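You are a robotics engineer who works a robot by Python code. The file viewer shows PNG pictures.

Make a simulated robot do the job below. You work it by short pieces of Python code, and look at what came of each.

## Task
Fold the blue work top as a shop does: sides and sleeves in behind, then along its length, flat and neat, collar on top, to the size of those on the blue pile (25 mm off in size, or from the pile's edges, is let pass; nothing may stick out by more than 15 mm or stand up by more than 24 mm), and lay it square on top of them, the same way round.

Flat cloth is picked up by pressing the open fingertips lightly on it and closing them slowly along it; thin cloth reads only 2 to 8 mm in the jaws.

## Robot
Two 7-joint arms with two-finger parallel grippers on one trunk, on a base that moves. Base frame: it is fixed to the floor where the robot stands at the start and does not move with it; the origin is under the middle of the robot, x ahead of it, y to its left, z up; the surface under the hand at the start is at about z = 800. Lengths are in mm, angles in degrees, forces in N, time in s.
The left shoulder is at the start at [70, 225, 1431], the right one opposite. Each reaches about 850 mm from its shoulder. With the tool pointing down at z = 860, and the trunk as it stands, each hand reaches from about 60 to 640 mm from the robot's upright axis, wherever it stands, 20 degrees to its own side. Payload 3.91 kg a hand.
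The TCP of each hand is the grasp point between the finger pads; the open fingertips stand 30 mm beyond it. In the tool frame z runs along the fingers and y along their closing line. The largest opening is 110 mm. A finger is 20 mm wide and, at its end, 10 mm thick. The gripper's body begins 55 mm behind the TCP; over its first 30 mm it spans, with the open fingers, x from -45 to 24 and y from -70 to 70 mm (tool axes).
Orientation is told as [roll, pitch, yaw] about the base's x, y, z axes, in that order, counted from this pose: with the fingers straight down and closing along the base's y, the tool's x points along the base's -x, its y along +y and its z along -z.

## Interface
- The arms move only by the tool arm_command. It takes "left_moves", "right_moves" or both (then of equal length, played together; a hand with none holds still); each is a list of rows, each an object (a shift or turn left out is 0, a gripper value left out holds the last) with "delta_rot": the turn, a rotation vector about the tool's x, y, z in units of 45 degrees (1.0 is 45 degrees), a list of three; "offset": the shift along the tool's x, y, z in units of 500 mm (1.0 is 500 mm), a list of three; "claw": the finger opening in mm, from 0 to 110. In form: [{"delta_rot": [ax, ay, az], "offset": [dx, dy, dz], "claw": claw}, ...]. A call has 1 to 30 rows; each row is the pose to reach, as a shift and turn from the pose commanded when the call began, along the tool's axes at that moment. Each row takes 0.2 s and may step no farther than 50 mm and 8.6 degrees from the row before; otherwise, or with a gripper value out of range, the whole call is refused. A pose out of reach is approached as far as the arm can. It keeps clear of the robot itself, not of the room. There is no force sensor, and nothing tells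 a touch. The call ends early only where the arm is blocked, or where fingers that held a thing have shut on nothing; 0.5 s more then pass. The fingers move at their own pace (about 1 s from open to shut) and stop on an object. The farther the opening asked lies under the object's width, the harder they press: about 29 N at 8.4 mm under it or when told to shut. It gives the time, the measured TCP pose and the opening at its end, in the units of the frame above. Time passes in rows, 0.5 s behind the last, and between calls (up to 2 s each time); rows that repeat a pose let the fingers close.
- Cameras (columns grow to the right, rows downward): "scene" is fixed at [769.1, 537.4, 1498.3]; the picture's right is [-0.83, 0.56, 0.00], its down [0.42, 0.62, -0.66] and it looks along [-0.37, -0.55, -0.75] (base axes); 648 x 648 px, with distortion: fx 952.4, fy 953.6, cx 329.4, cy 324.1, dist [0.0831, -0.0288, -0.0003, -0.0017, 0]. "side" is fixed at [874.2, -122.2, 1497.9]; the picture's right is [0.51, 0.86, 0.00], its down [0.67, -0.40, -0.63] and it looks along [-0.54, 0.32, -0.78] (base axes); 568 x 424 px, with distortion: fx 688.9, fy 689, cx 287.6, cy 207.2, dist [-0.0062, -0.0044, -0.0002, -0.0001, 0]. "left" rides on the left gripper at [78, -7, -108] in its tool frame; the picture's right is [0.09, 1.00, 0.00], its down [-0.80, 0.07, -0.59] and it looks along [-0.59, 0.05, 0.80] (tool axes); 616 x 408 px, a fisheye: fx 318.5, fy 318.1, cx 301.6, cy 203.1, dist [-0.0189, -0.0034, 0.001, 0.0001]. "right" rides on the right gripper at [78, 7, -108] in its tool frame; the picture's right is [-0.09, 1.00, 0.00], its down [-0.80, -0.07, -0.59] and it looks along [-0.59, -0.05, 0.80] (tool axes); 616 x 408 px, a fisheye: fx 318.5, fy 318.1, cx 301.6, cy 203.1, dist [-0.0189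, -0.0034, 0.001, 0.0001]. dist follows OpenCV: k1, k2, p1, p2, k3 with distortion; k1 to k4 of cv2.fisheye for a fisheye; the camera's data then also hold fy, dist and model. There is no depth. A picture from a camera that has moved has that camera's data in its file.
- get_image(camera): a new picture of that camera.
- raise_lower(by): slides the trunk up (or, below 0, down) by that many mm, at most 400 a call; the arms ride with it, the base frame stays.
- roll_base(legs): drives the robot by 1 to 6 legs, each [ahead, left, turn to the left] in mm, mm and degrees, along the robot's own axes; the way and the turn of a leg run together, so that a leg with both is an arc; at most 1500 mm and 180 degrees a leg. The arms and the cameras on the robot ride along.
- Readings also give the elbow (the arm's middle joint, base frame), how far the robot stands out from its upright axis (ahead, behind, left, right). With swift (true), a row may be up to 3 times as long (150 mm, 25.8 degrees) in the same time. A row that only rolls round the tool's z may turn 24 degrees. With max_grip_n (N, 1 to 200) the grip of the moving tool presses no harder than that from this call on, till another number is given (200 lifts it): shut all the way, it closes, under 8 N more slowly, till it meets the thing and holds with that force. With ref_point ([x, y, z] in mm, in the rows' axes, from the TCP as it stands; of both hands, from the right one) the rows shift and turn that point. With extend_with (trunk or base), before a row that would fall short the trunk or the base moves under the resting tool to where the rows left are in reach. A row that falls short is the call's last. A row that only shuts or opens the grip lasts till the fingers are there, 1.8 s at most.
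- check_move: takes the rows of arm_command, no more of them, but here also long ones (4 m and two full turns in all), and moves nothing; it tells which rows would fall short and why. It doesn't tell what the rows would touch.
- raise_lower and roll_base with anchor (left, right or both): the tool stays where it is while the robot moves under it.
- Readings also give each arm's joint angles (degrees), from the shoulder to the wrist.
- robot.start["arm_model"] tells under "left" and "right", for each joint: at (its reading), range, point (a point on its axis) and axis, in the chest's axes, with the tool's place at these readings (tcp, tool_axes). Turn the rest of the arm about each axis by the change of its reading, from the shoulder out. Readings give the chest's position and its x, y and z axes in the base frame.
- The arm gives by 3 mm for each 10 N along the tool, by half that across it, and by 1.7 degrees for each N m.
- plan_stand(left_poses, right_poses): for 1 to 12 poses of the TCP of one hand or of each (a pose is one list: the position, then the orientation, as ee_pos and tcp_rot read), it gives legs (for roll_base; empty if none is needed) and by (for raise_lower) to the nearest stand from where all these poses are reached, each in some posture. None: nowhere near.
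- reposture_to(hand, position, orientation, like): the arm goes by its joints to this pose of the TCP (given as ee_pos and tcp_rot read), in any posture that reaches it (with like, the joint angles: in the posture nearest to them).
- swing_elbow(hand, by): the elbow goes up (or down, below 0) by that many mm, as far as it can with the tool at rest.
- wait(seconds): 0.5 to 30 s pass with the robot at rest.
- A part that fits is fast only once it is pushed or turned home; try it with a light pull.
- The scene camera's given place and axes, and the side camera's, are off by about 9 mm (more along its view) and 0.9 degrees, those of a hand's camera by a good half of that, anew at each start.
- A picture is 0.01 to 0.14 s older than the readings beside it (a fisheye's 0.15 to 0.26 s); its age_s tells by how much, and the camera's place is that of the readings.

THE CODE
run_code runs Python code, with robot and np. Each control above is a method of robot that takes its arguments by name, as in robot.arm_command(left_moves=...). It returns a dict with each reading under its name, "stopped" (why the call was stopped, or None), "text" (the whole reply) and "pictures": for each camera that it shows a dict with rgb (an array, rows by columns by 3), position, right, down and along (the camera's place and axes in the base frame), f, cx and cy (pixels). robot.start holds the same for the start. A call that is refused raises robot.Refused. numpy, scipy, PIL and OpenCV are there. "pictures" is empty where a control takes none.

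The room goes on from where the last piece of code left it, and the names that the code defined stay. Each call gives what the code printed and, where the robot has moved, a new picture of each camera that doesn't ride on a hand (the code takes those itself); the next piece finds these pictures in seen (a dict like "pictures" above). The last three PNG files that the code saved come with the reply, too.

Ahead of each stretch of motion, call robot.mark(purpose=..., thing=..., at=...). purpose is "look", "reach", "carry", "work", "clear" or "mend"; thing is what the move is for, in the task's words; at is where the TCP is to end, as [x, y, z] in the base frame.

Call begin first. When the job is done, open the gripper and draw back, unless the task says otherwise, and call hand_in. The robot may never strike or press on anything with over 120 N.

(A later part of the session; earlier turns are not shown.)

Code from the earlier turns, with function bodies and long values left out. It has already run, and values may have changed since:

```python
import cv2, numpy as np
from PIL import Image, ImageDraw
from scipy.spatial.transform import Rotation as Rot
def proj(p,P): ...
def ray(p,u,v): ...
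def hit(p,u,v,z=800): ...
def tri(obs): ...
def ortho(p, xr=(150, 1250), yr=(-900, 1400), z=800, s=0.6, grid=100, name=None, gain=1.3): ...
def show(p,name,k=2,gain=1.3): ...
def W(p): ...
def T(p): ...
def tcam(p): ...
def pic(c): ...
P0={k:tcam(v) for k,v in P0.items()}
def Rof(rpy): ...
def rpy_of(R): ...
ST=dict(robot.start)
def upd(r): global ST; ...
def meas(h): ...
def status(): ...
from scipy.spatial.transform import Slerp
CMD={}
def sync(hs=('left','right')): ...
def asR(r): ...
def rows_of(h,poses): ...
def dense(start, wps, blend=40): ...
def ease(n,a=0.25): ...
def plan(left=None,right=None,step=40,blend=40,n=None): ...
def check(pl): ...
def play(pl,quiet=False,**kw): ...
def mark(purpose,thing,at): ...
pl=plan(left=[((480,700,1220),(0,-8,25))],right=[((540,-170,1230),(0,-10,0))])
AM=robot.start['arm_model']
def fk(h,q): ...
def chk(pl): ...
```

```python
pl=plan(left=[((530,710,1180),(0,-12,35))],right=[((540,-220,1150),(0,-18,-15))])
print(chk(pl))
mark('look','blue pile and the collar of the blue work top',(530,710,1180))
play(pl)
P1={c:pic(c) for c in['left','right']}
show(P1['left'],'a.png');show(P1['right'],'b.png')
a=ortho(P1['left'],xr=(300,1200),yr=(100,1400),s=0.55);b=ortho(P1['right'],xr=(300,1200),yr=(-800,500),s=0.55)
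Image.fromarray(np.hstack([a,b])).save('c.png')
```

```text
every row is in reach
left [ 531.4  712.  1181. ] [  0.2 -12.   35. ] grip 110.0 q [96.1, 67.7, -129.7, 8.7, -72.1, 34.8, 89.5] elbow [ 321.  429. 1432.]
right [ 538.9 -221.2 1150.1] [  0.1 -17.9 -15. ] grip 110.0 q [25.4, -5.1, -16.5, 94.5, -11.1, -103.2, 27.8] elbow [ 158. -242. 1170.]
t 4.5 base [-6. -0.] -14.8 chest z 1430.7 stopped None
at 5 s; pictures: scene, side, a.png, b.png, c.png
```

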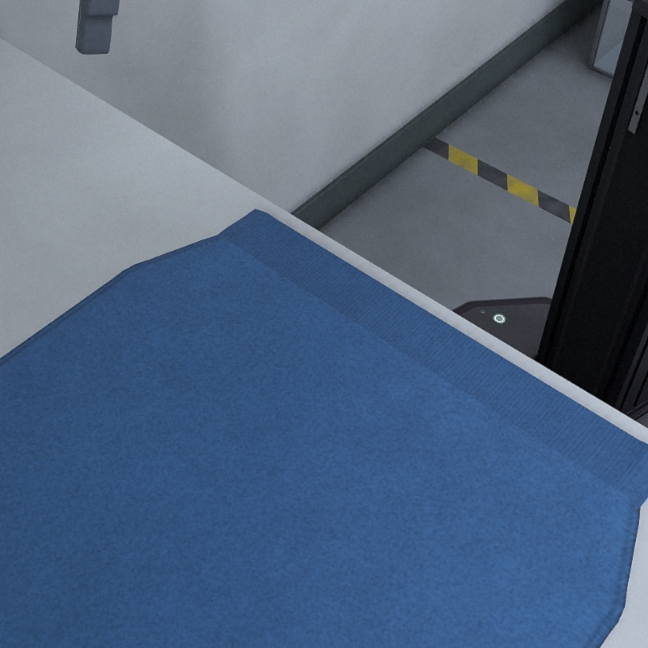

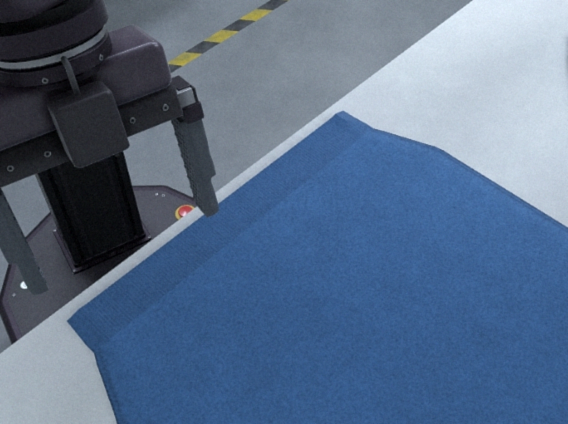

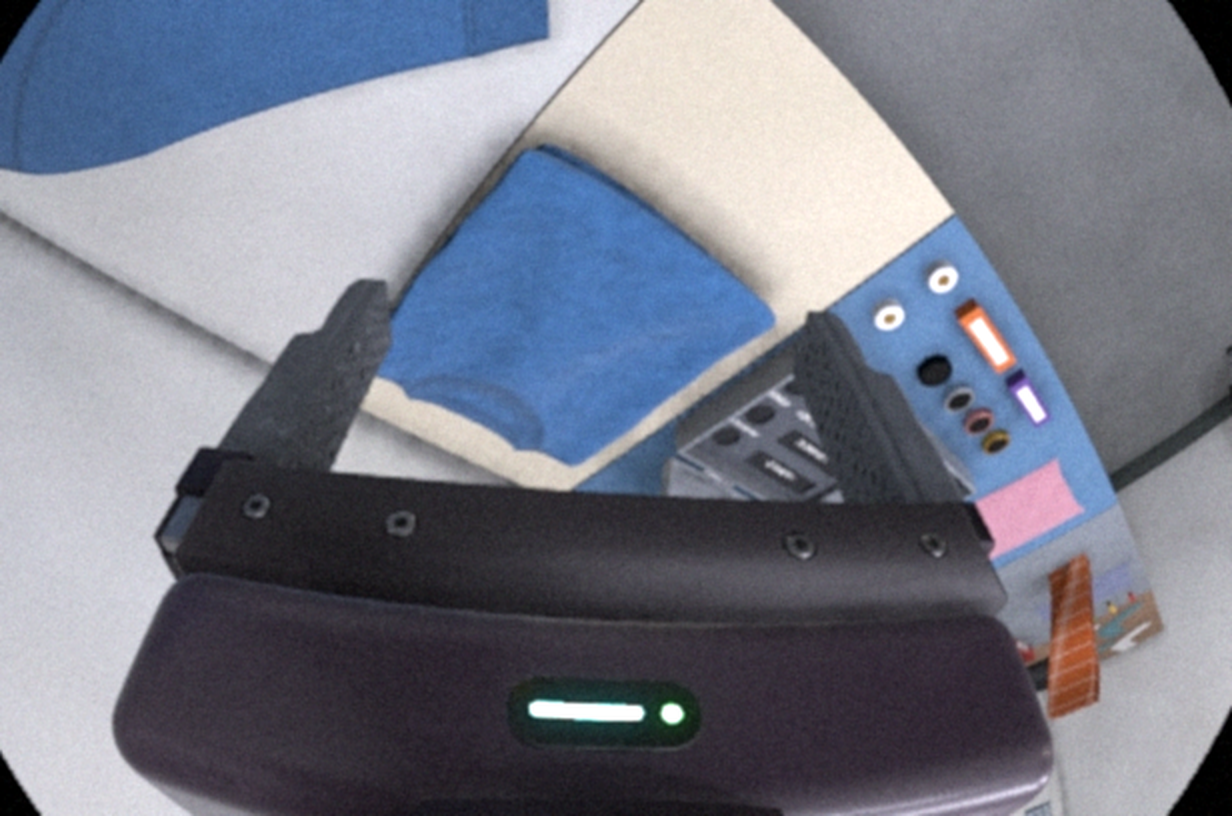

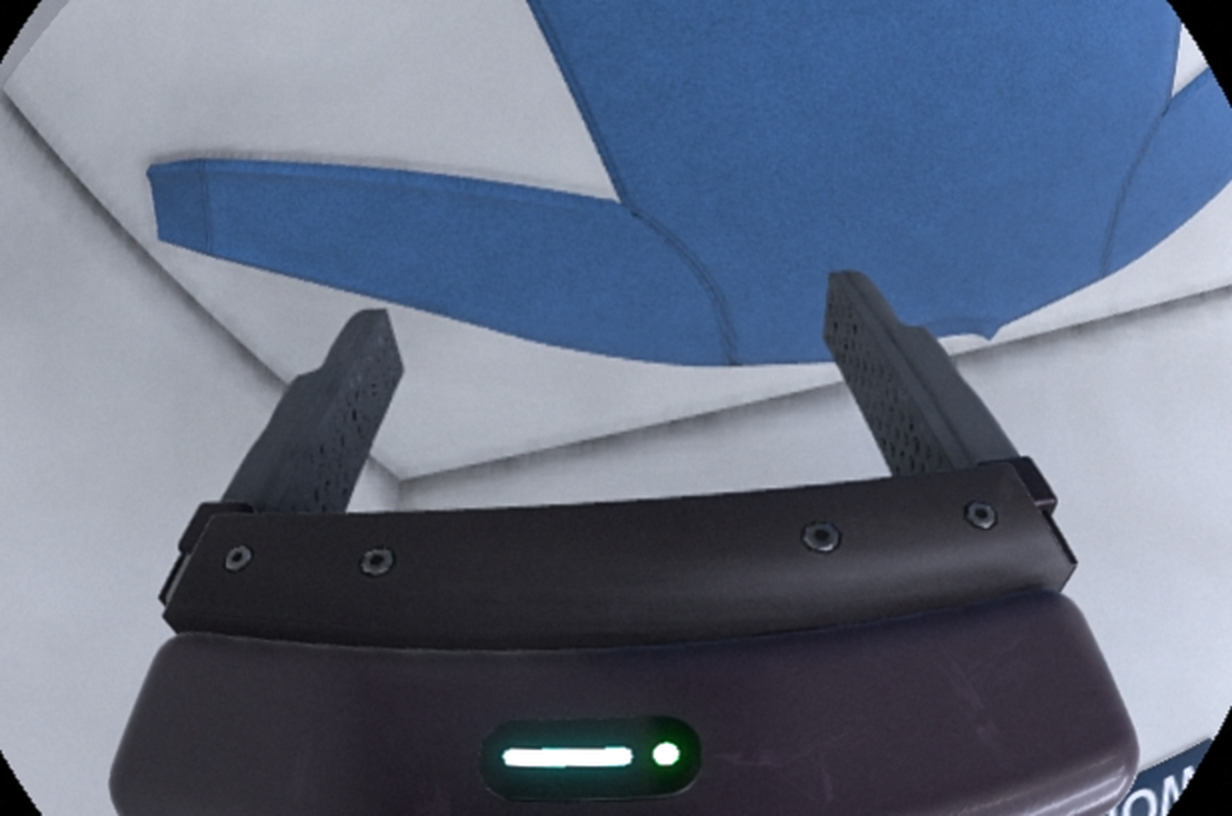

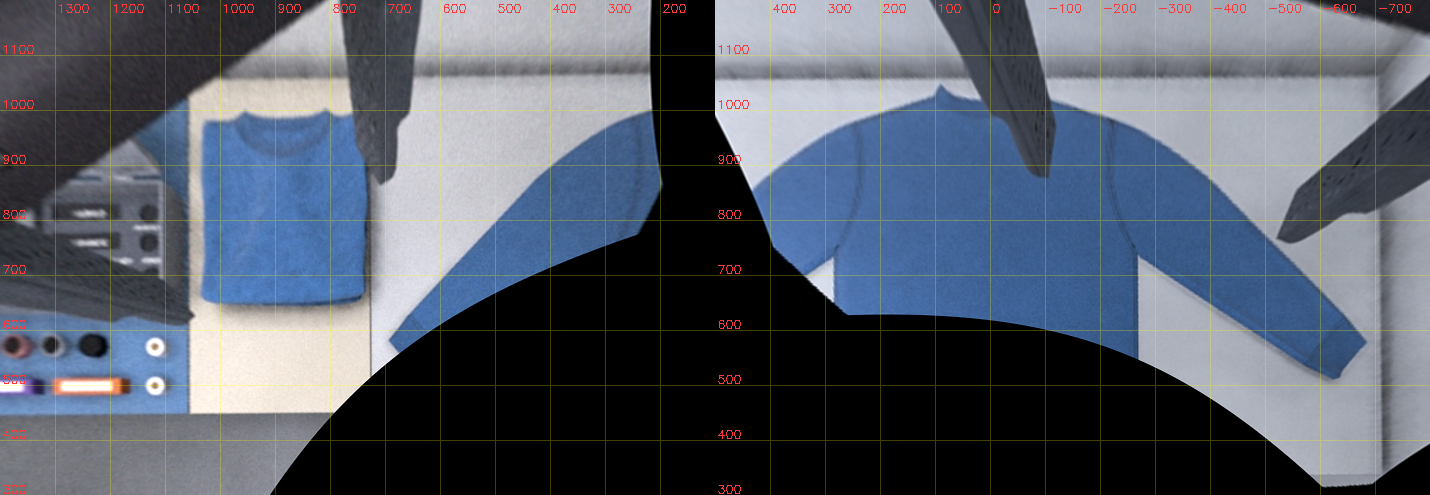

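```python
def avgpic(c,n=4):
    ps=[pic(c) for _ in range(n)];p=ps[-1]
    p['rgb']=np.mean([q['rgb'].astype(float) for q in ps],0).round().astype(np.uint8);return p
P1={c:avgpic(c) for c in['left','right','scene','side']}
def crop(p,box,name,k=5,gain=1.3,step=20):
    x0,y0,x1,y1=box
    im=np.clip(p['rgb'][y0:y1,x0:x1]*float(gain),0,255).astype(np.uint8)
    im=cv2.resize(im,None,fx=k,fy=k,interpolation=cv2.INTER_CUBIC)
    for x in range((x0//step+1)*step,x1,step):
        c=int((x-x0+.5)*k);cv2.line(im,(c,0),(c,10),(255,0,0),1);cv2.putText(im,str(x),(c-10,22),0,0.4,(255,0,0),1)
    for y in range((y0//step+1)*step,y1,step):
        c=int((y-y0+.5)*k);cv2.line(im,(0,c),(10,c),(255,0,0),1);cv2.putText(im,str(y),(12,c+4),0,0.4,(255,0,0),1)
    if name: Image.fromarray(im).save(name)
    return im
crop(P1['left'],(160,50,420,260),'a.png',k=5)
crop(P0['left'],(520,80,616,290),'b.png',k=5,gain=2)
ortho(P1['right'],xr=(450,1120),yr=(-780,400),s=1.15,grid=50,name='c.png')
```

```text
at 5 s; pictures: a.png, b.png, c.png
```

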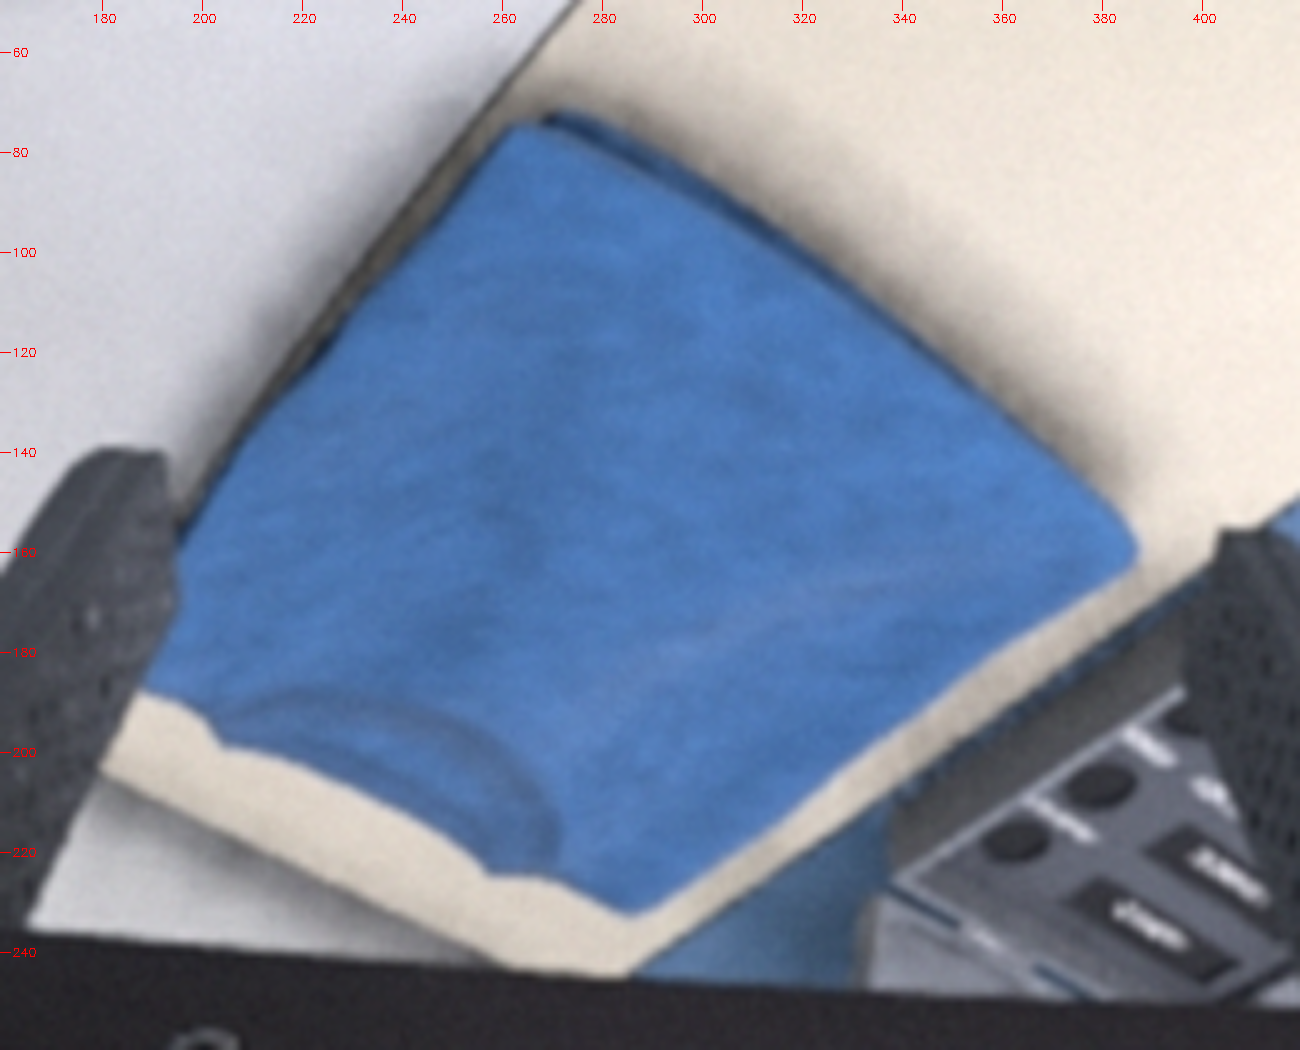

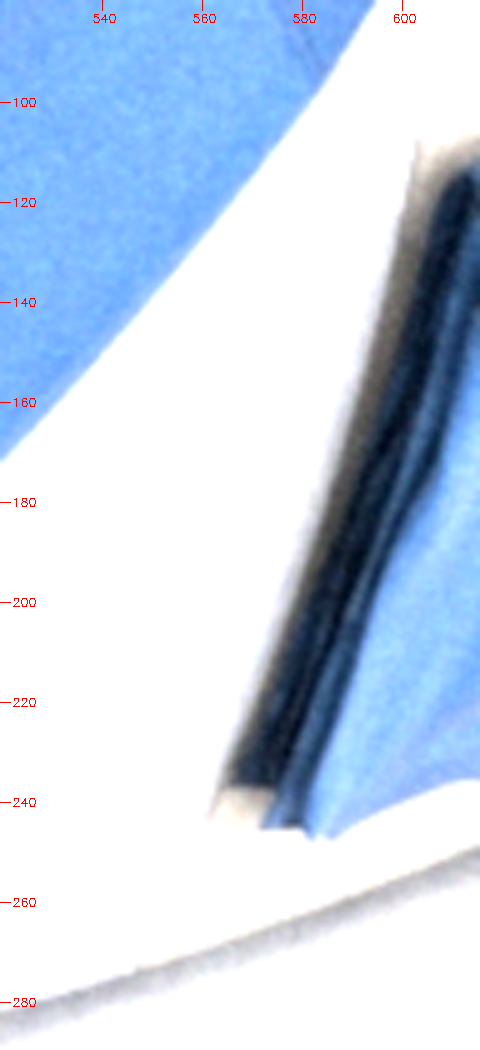

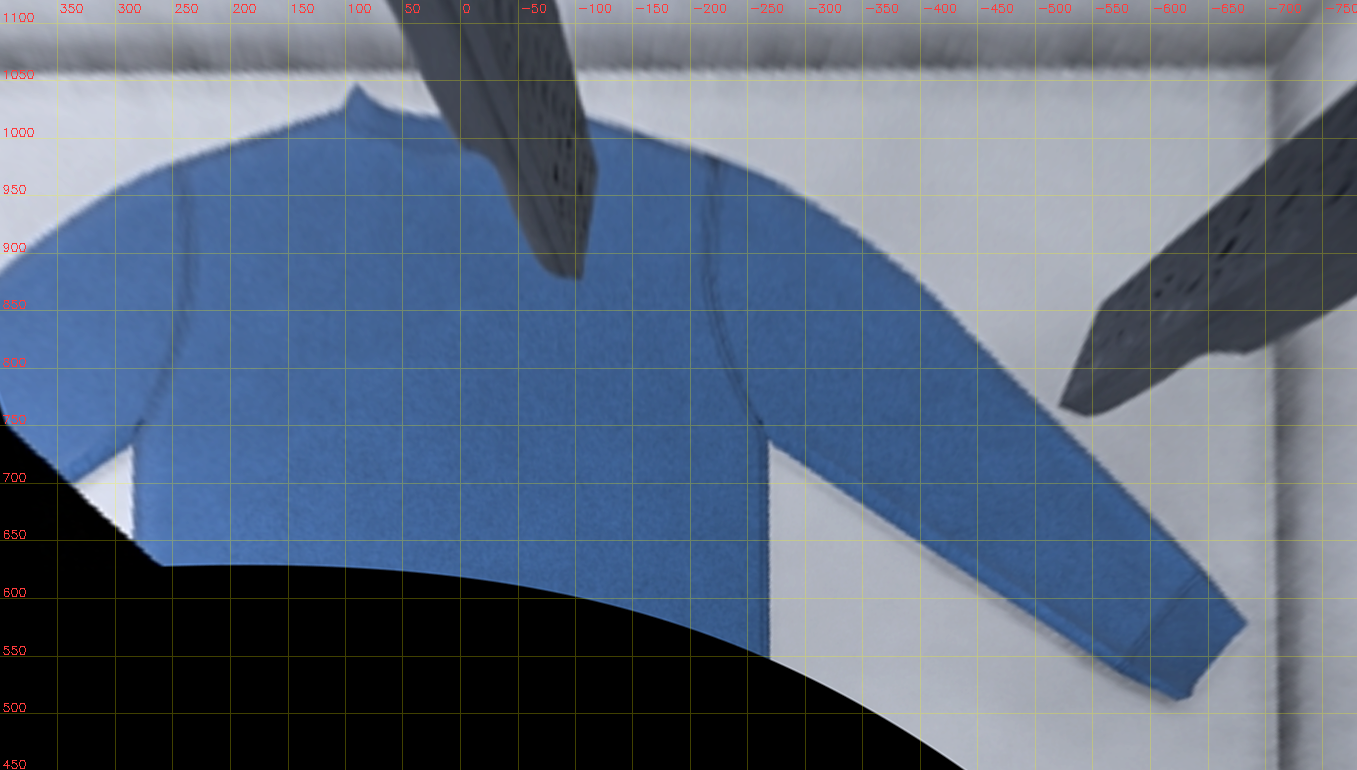

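```python
def base():
    b=ST['robot x, y, heading'];p=T([b[0],b[1],0]);return np.array([p[0],p[1],b[2]-15])
def leg(frm,to):
    d=np.array(to[:2])-np.array(frm[:2]);th=np.radians(to[2]-frm[2]);a=np.radians(frm[2])+th/2
    k=1 if abs(th)<1e-6 else (th/2)/np.sin(th/2)
    return [float(k*(d[0]*np.cos(a)+d[1]*np.sin(a))),float(k*(-d[0]*np.sin(a)+d[1]*np.cos(a))),float(to[2]-frm[2])]
def drive(*tos,**kw):
    f=base();legs=[]
    for t in tos: legs.append(leg(f,t));f=t
    r=robot.roll_base(legs=legs,**kw);upd(r);sync();status();return r
mark('reach','cuffs of the blue work top',(505,830,1180))
r=drive((170,9,0))
P2={c:avgpic(c) for c in['left','right']}
show(P2['left'],'a.png');show(P2['right'],'b.png')
```

```text
left [ 516.2  828.4 1180.3] [  0.2 -11.9  49.2] grip 110.0 q [96.2, 67.7, -129.6, 8.7, -72.2, 34.8, 89.4] elbow [ 381.  502. 1432.]
right [ 753.   -74.5 1150.3] [  0.1 -17.9  -0.7] grip 110.0 q [25.4, -5.1, -16.4, 94.7, -11.1, -103.3, 27.7] elbow [ 389. -188. 1170.]
t 6.9 base [173.5   4.6] -0.7 chest z 1430.7 stopped None
at 7 s; pictures: scene, side, a.png, b.png
```

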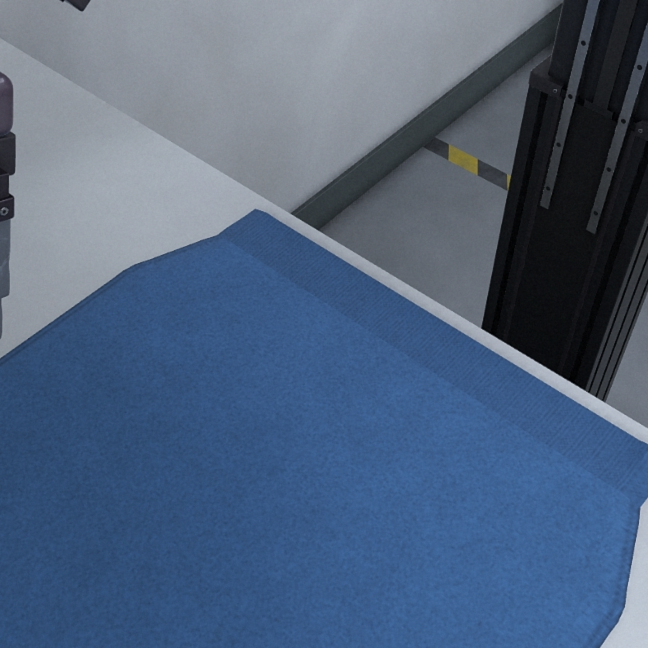

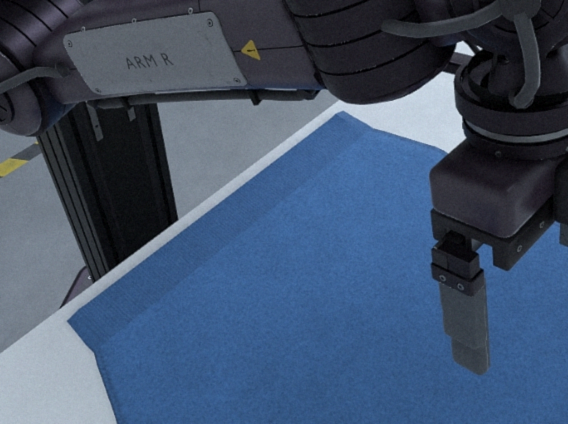

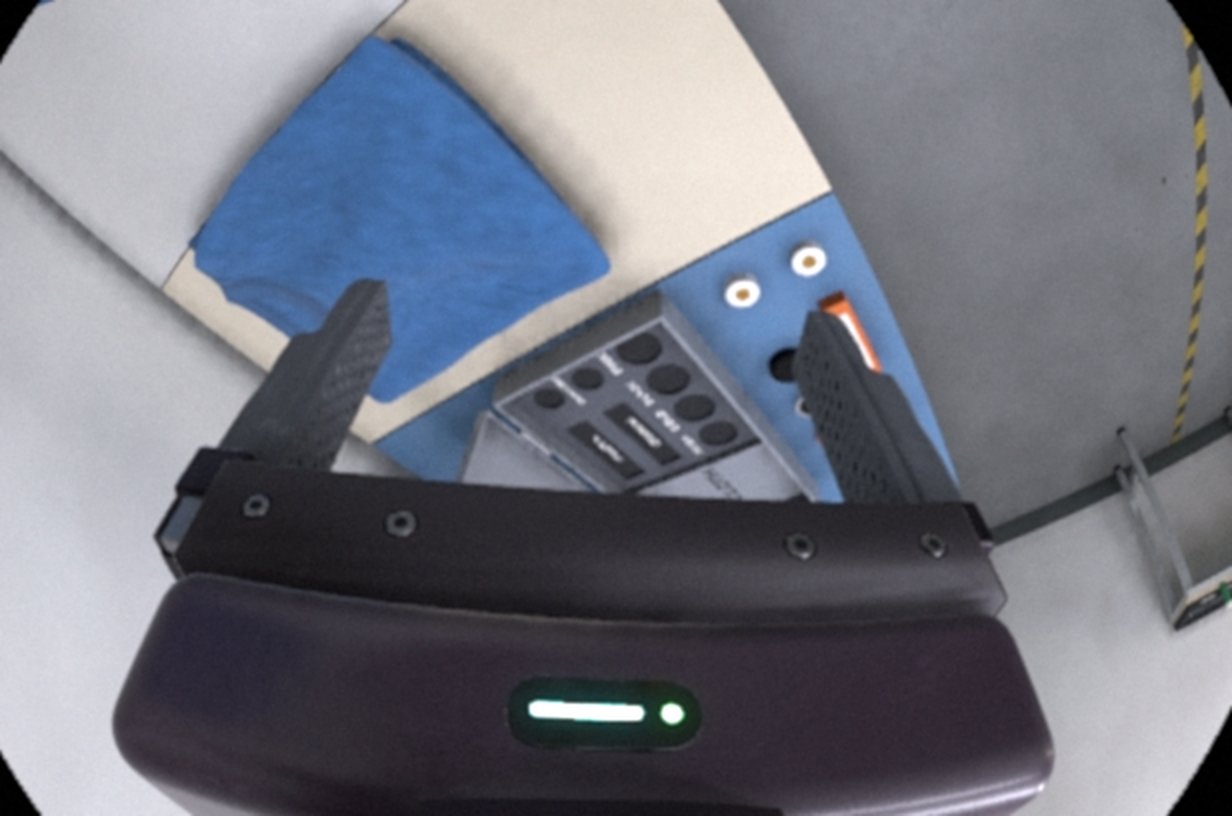

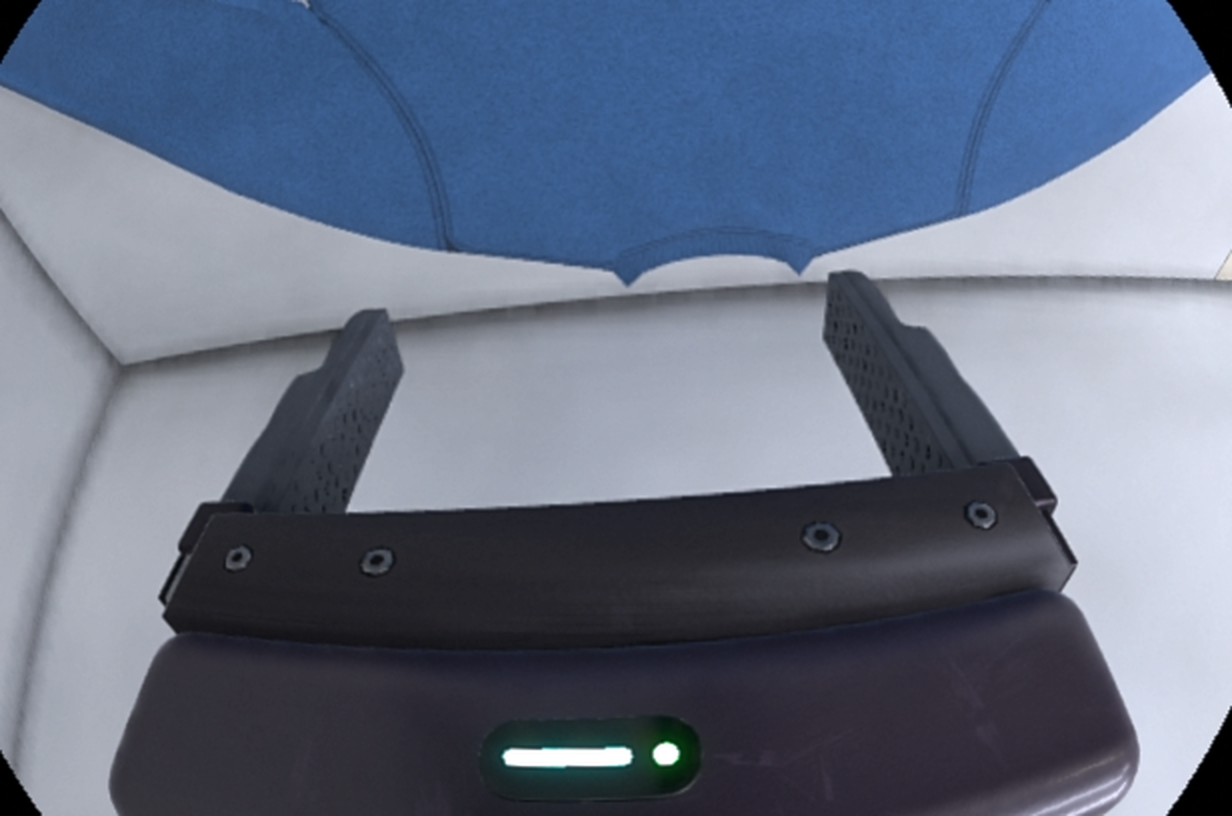

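```python
crop(P2['left'],(70,0,330,230),'a.png',k=5)
L0,L1,L2=P0['left'],P1['left'],P2['left']
print('pile far-left',tri([(L1,286,232.5),(L2,192,201)]))
print('pile near-left',tri([(L1,387,160),(L2,305,134)]))
print('pile near-right',tri([(L1,262,75),(L2,186,18)]))
print('neck right',tri([(L1,204,198.5),(L2,113,149)]))
print('pile far-right',tri([(L0,584,247),(L2,98,131)]))
print('table2 corner',tri([(L1,478,107),(L2,416,95.5)]))
print('cuff',tri([(L0,600,71.5),(L1,274.5,19)]))
Ra,Rb,Rc=P0['right'],P1['right'],P2['right']
print('neck L',tri([(Rb,495.5,169.5),(Rc,400.5,137.5)]))
print('table corner',tri([(Rb,200,240),(Rc,61.5,182)]))
print('armpit R',tri([(Rb,310.5,101.5),(Rc,154,4.5),(L0,72,231)]))
print('armpit L',tri([(Rb,586,49),(L0,371,187),(Ra,589,227)]))
print('hem R',tri([(Ra,255,117.5),(L0,0,45)]), hit(Ra,255,117.5),hit(Ra,601,35))
ortho(Rc,xr=(700,1120),yr=(-500,500),s=1.3,grid=50,name='c.png')
```

```text
pile far-left (array([ 956.44358356, 1012.25995315,  819.05764707]), [array([ 0., -0.]), array([0., 0.])])
pile near-left (array([ 647.6566021 , 1011.84887428,  823.38027738]), [array([-0., -0.]), array([ 0.1, -0. ])])
pile near-right (array([660.97661064, 734.46353017, 820.27725869]), [array([ 0.2, -0.2]), array([-0.2,  0.2])])
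neck right (array([977.92412751, 800.47052164, 820.20519448]), [array([-0. ,  0.1]), array([ 0.1, -0.1])])
pile far-right (array([932.75159197, 750.62961573, 845.23048697]), [array([0.1, 1.2]), array([ 0.9, -1. ])])
table2 corner (array([ 449.24608214, 1069.81935997,  788.45500997]), [array([-0.4,  0.2]), array([ 0.5, -0.2])])
cuff (array([579.29013029, 695.46186966, 796.47216922]), [array([0.2, 2.1]), array([ 1.4, -1.8])])
neck L (array([1063.46952606,   99.38492822,  789.45927476]), [array([-0.5,  0.4]), array([ 0.7, -0.4])])
table corner (array([1075.87925448, -716.96214614,  791.61184457]), [array([ 0., -0.]), array([-0.,  0.])])
armpit R (array([ 742.92102186, -270.12253657,  794.06562911]), [array([-0.9,  0.3]), array([ 1.3, -0.9]), array([-0.1,  0.6])])
armpit L (array([730.72469283, 282.67422972, 804.7607256 ]), [array([ 0.1, -0.7]), array([ 1.3, -2. ]), array([-0.8,  2.2])])
hem R (array([ 363.47671141, -236.03731116,  789.10400411]), [array([-0.3,  1.8]), array([ 0.3, -1.2])]) [ 358.36055654 -231.77556915  800.        ] [356.16564289 250.48829694 800.        ]
at 7 s; pictures: a.png, c.png
```

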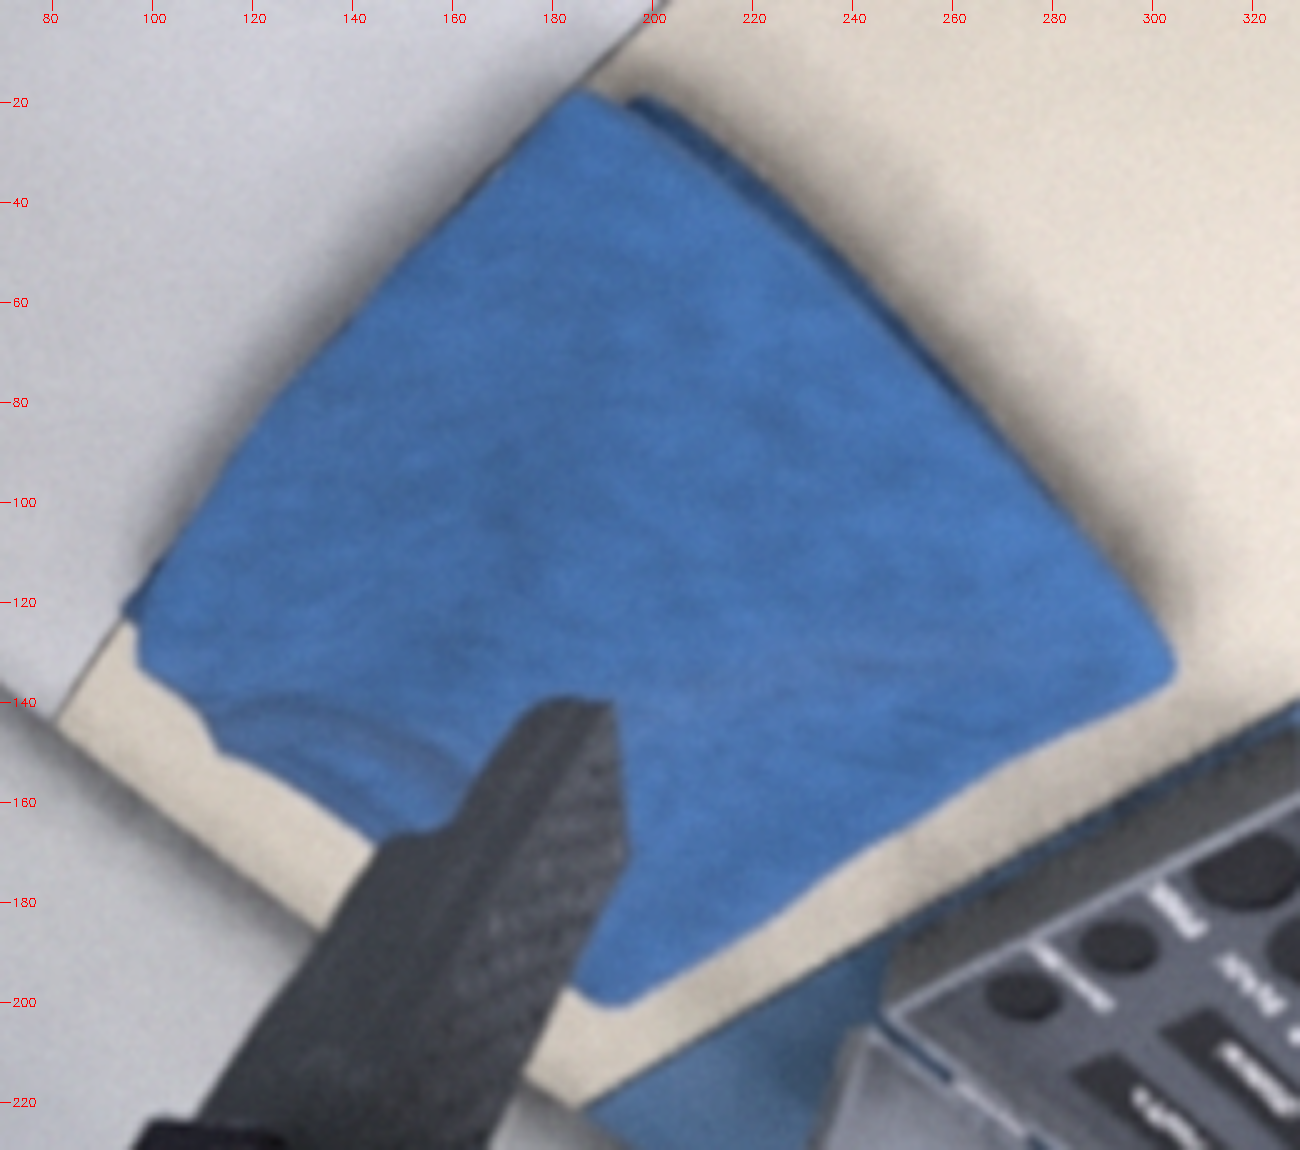

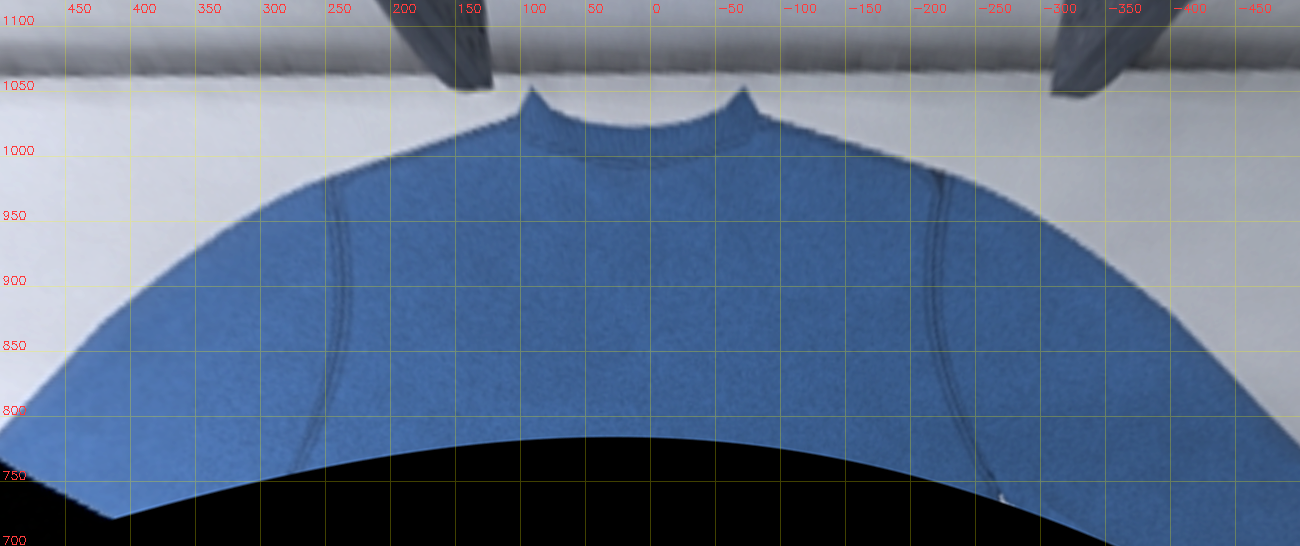

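```python
a=ortho(L1,xr=(600,1050),yr=(690,1080),z=821,s=1.7,grid=50);b=ortho(L2,xr=(600,1050),yr=(690,1080),z=821,s=1.7,grid=50)
Image.fromarray(np.hstack([a,b])).save('a.png')
a=crop(L2,(150,120,220,200),None,k=9,step=10);b=crop(L1,(380,135,450,215),None,k=9,step=10,gain=1.6)
Image.fromarray(np.hstack([a,b])).save('b.png')
a=crop(Rc,(150,135,220,215),None,k=9,step=10,gain=1.8);b=crop(Ra,(390,120,460,200),None,k=9,step=10,gain=2.2)
Image.fromarray(np.hstack([a,b])).save('c.png')
for h,p in(('left',L2),('right',Rc)):
    t,R=meas(h)
    for y in(-55,55):
        print(h,y,[np.round(proj(p,t+R@np.array([x,y+dy*np.sign(y),30])),1) for x,dy in((10,0),(10,10),(-10,0))])
```

```text
left -55 [array([192.6, 138.5]), array([174.1, 138. ]), array([195.8, 172.9])]
left 55 [array([410.9, 155.6]), array([428.2, 157.8]), array([401.4, 187.9])]
right -55 [array([193.6, 158.2]), array([176.5, 160.4]), array([203.1, 190.2])]
right 55 [array([410.4, 141.1]), array([428.7, 140.5]), array([407.2, 175. ])]
at 7 s; pictures: a.png, b.png, c.png
```

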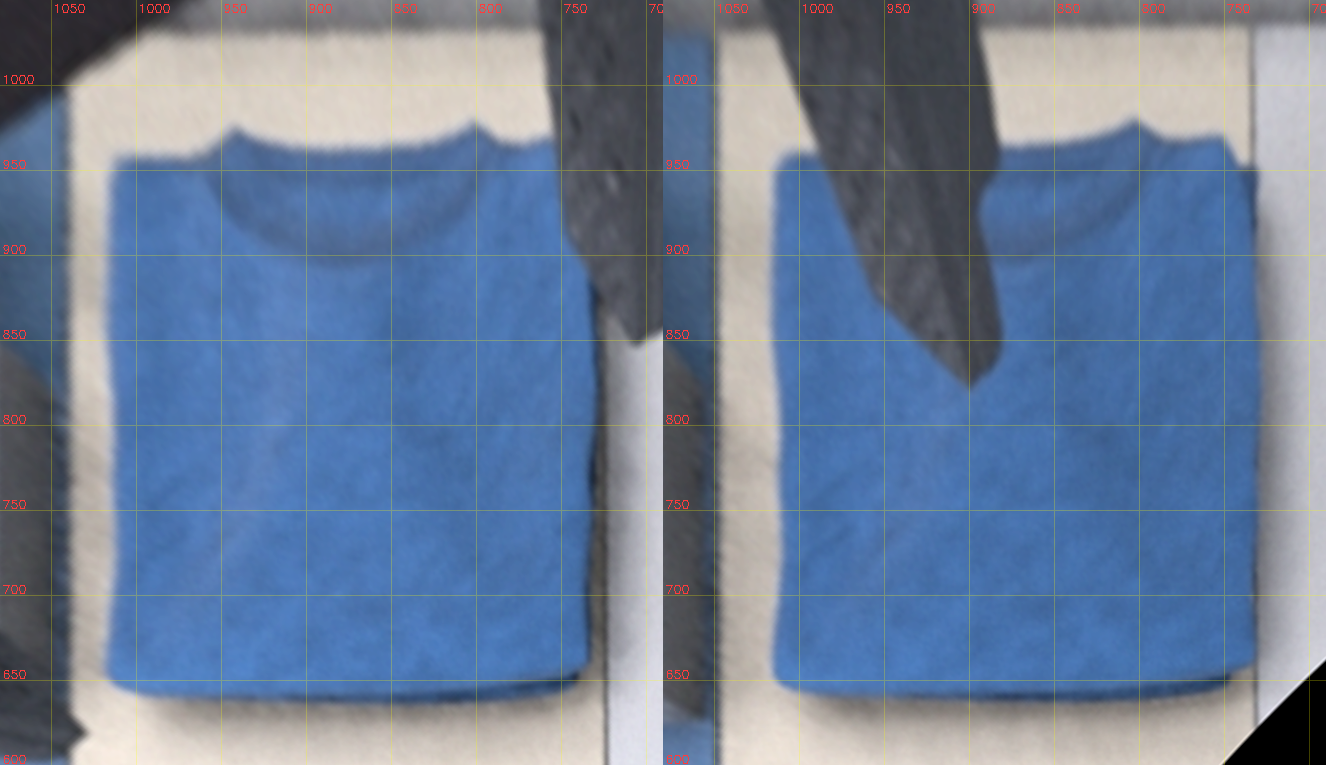

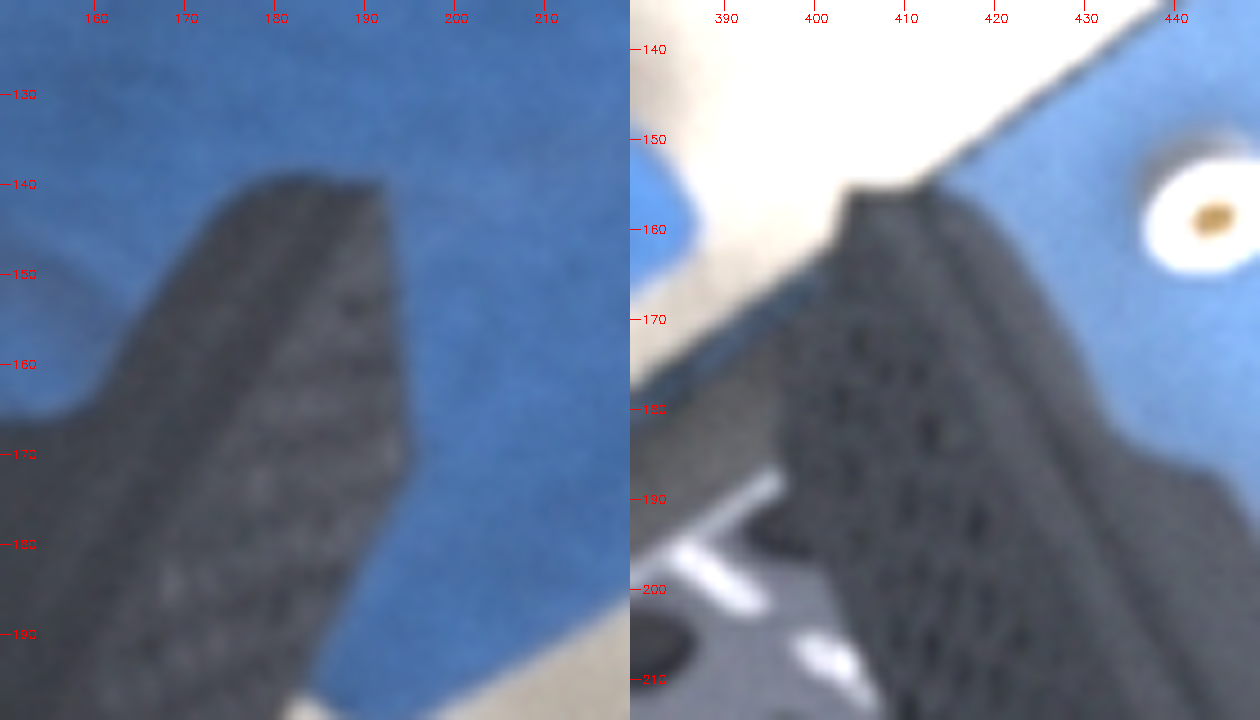

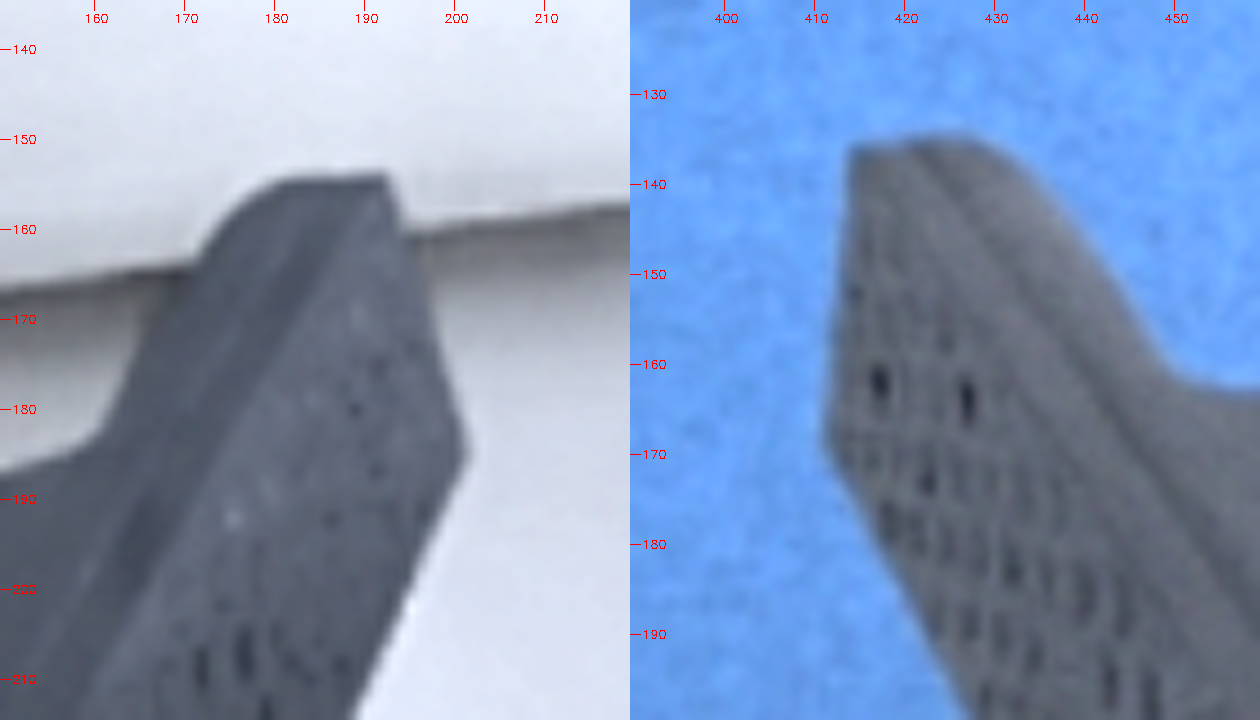

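```python
from scipy.optimize import least_squares
def corr(p,d):
    q=dict(p);B=np.array([p['right'],p['down'],p['along']]).T
    q['position']=np.array(p['position'])+B@d[:3];B2=B@Rot.from_rotvec(np.radians(d[3:6])).as_matrix()
    q['right'],q['down'],q['along']=B2.T;return q
VIEWS={'L0':('left',L0),'L1':('left',L1),'L2':('left',L2),'Ra':('right',Ra),'Rb':('right',Rb),'Rc':('right',Rc),'sc':('scene',P1['scene']),'si':('side',P1['side'])}
tiles=[]
cand={'hemR':(358,-232),'hemL':(356,250),'ribR':(411,-235),'sideR':(498,-268),'sideL':(492,285),'pitR':(737,-268),'pitL':(735,284),'neckL':(1050,91),'neckR':(1052,-72),'cuffLo':(579,694),'cuffLi':(514,636)}
def tile(p,uv,lab,r=11,k=7,gain=1.6):
    x0,y0=int(round(uv[0]))-r,int(round(uv[1]))-r
    im=cv2.copyMakeBorder(p['rgb'],40,40,40,40,cv2.BORDER_CONSTANT)[y0+40:y0+41+2*r,x0+40:x0+41+2*r]
    im=cv2.resize(np.clip(im*gain,0,255).astype(np.uint8),None,fx=k,fy=k,interpolation=cv2.INTER_CUBIC)
    c=int((r+.5)*k);cv2.drawMarker(im,(c,c),(255,0,0),0,8,1)
    cv2.putText(im,lab,(2,10),0,0.35,(255,255,0),1);cv2.putText(im,'%d,%d'%(x0+r,y0+r),(2,im.shape[0]-3),0,0.35,(255,255,0),1)
    return im
for n,(u,v) in cand.items():
    for k,(c,p) in VIEWS.items():
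        uv=proj(p,np.array([u,v,800.]));h,w=p['rgb'].shape[:2]
        if -3<uv[0]<w+3 and -3<uv[1]<(h if c in('scene','side') else 300): tiles.append(tile(p,uv,n+' '+k,r=11 if c!='scene' else 11))
while len(tiles)%8: tiles.append(np.zeros_like(tiles[0]))
Image.fromarray(np.vstack([np.hstack(tiles[i:i+8]) for i in range(0,len(tiles),8)])).save('a.png')
```

```text
at 7 s; pictures: a.png
```

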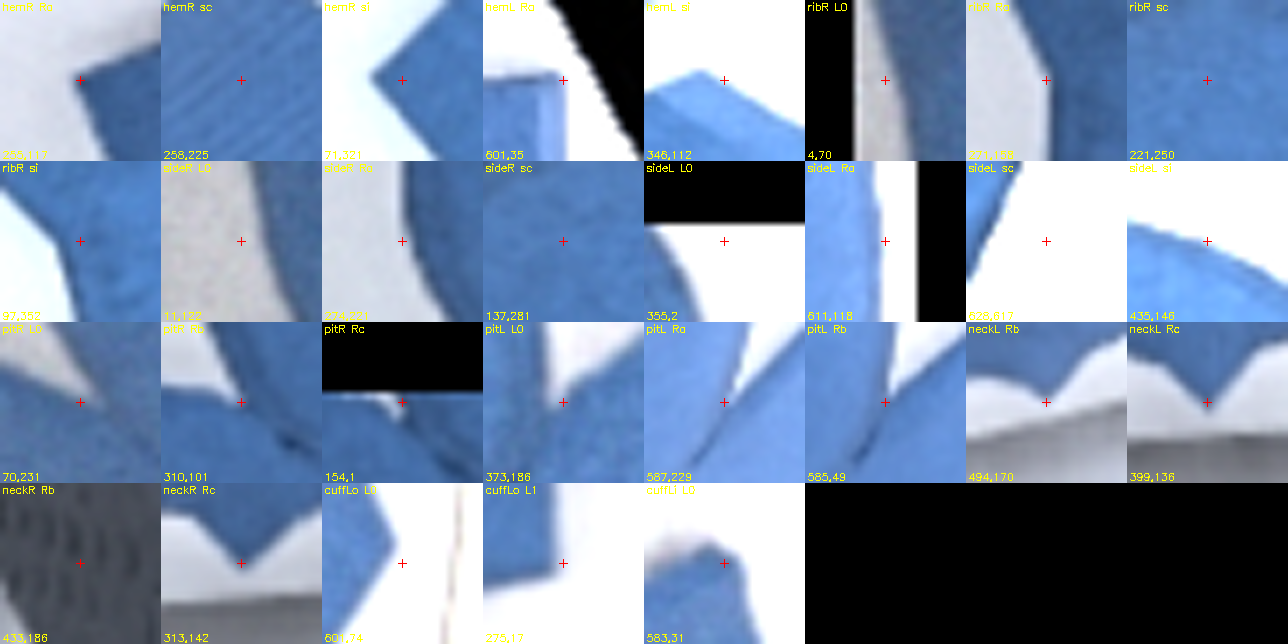

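```python
OBS={'hemR':{'Ra':(254.2,116.8),'si':(66.3,320.5),'sc':(256,209.5)},'hemL':{'Ra':(601,34.2),'si':(343,110.5)},
'ribR':{'Ra':(271.5,158),'si':(93.5,352.3),'sc':(217,236)},'sideR':{'Ra':(274.5,219),'sc':(130,267)},'sideL':{'sc':(623,607),'si':(437,146.5)},
'ribL':{'sc':(639,507),'si':(372,128)},
'pitR':{'L0':(73,231),'Rb':(310.8,101.5),'Rc':(153.5,3.3)},'pitL':{'L0':(371.3,187.3),'Ra':(587.5,228.3),'Rb':(585.3,49)},
'neckL':{'Rb':(494,170.3),'Rc':(399.2,137.3)},'cuffLo':{'L0':(600.2,71.3),'L1':(274.3,19)},
'_tcorner':{'Rb':(200,240),'Rc':(61.5,182)},'_t2':{'L1':(478,107),'L2':(416,95.5)},
'*fl':{'L1':(286,232.5),'L2':(192,201)},'*nl':{'L1':(387,160),'L2':(305,134)},'*nr':{'L1':(262,75),'L2':(186,18)},'*neck':{'L1':(204,198.5),'L2':(113,149)},
'*sp1':{'L1':(444.5,158.7),'L2':(371.3,146.7)},'*sp2':{'L1':(471.7,139.2),'L2':(404.3,130.5)}}
FING={'left':(L2,meas('left'),[(192.3,139.2),(195.5,171),(403.5,155.3),(396,185.5)]),'right':(Rc,meas('right'),[(192.5,153.7),(202,185.5),(414,135.7),(411,168.5)])}
cams=['left','right','scene','side'];names=list(OBS)
X0=[tri([(VIEWS[k][1],*uv) for k,uv in OBS[n].items()])[0] for n in names]
def res(x,zprior=None):
    D={c:x[6*i:6*i+6] for i,c in enumerate(cams)};zc=x[24];X=x[25:].reshape(-1,3);r=[]
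    cv={k:corr(p,D[c]) for k,(c,p) in VIEWS.items()}
    for n,P in zip(names,X):
        for k,uv in OBS[n].items(): r+=list((proj(cv[k],P)-uv)/(0.7 if k not in('sc','si') else 1.5))
        if n[0]=='_': r.append((P[2]-(zc-3))/2)
        elif n[0]!='*': r.append((P[2]-zc)/1.5)
    for h,(p,(t,R),uvs) in FING.items():
        q=corr(p,D[h])
        for (xx,yy),uv in zip([(9.5,-55),(-9.5,-55),(9.5,55),(-9.5,55)],uvs): r+=list((proj(q,t+R@np.array([xx,yy,30]))-uv)/1.0)
    for c in cams:
        s=(3,0.35) if c in('left','right') else (6,0.6)
        r+=list(D[c][:3]/s[0])+list(D[c][3:]/s[1])
    if zprior: r.append((zc-zprior)/0.7)
    return np.array(r)
sol=least_squares(res,np.r_[np.zeros(24),800,np.ravel(X0)])
def report(sol):
    global DC
    DC={c:sol.x[6*i:6*i+6] for i,c in enumerate(cams)}
    for c in cams: print(c,np.round(DC[c],2))
    print('zc',sol.x[24],'+-',np.sqrt(np.linalg.inv(sol.jac.T@sol.jac)[24,24]),'cost',sol.cost)
    for n,P in zip(names,sol.x[25:].reshape(-1,3)): print(n,np.round(P,1))
report(sol)
```

```text
left [ 2.64  0.17 -4.73 -0.37 -0.22  0.19]
right [-0.17  1.93  3.45 -0.14 -0.2   0.18]
scene [-0.78  5.2   3.18 -0.7   0.03  0.  ]
side [ 1.32  1.25  1.97 -0.26  0.24  0.01]
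zc 797.3900576862957 +- 1.664423223599021 cost 18.085720952606465
hemR [ 360.6 -234.6  798.1]
hemL [360.6 248.4 797.7]
ribR [ 415.  -237.2  797.4]
sideR [ 501.7 -271.   796. ]
sideL [500.2 284.8 797.8]
ribL [413.6 251.9 797. ]
pitR [ 744.4 -271.2  797.3]
pitL [743.4 284.2 797.4]
neckL [1062.2   89.5  797.1]
cuffLo [580.3 697.  798.3]
_tcorner [1076.  -718.7  793.9]
_t2 [ 449.  1070.6  794.5]
*fl [ 952.8 1009.4  828.6]
*nl [ 645.6 1010.2  831.9]
*nr [657.7 734.7 827.1]
*neck [972.7 798.7 829.2]
*sp1 [ 571.1 1123.1  802.8]
*sp2 [ 499.6 1124.7  800.5]
at 7 s; pictures: none, as the robot has not moved
```

```python
def pic(c): return corr(tcam(robot.get_image(camera=c)['pictures'][c]),DC[c])
V={k:corr(p,DC[c]) for k,(c,p) in VIEWS.items()}
ZC=797.5
a=ortho(V['L1'],xr=(600,1050),yr=(690,1080),z=829,s=1.7,grid=50);b=ortho(V['L2'],xr=(600,1050),yr=(690,1080),z=829,s=1.7,grid=50)
Image.fromarray(np.hstack([a,b])).save('a.png')
a=ortho(V['L0'],xr=(450,760),yr=(450,760),z=ZC,s=2.2,grid=50);b=ortho(V['Rb'],xr=(450,760),yr=(-780,-450),z=ZC,s=2.2,grid=50)
Image.fromarray(np.hstack([a,b])).save('b.png')
ortho(V['Rc'],xr=(700,1120),yr=(-500,500),z=ZC,s=1.3,grid=50,name='c.png')
for uv in [(28,217),(128,151),(300,68),(500,27)]: print(np.round(hit(V['Ra'],*uv,z=794)))
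# wall corner line from two views
for k,uvs in(('Rb',[(200,243),(201,253)]),('Rc',[(60,186),(40,225),(14,320)])):
    for uv in uvs: print(k,np.round(V[k]['position']),np.round(ray(V[k],*uv),3))
```

```text
[ 345. -716.  794.]
[ 337. -406.  794.]
[ 329. -170.  794.]
[338.  61. 794.]
Rb [ 440. -189. 1229.] [ 0.684 -0.569 -0.456]
Rb [ 440. -189. 1229.] [ 0.699 -0.572 -0.429]
Rc [ 649.  -67. 1229.] [ 0.484 -0.733 -0.478]
Rc [ 649.  -67. 1229.] [ 0.504 -0.785 -0.361]
Rc [ 649.  -67. 1229.] [ 0.545 -0.835 -0.082]
at 7 s; pictures: a.png, b.png, c.png
```

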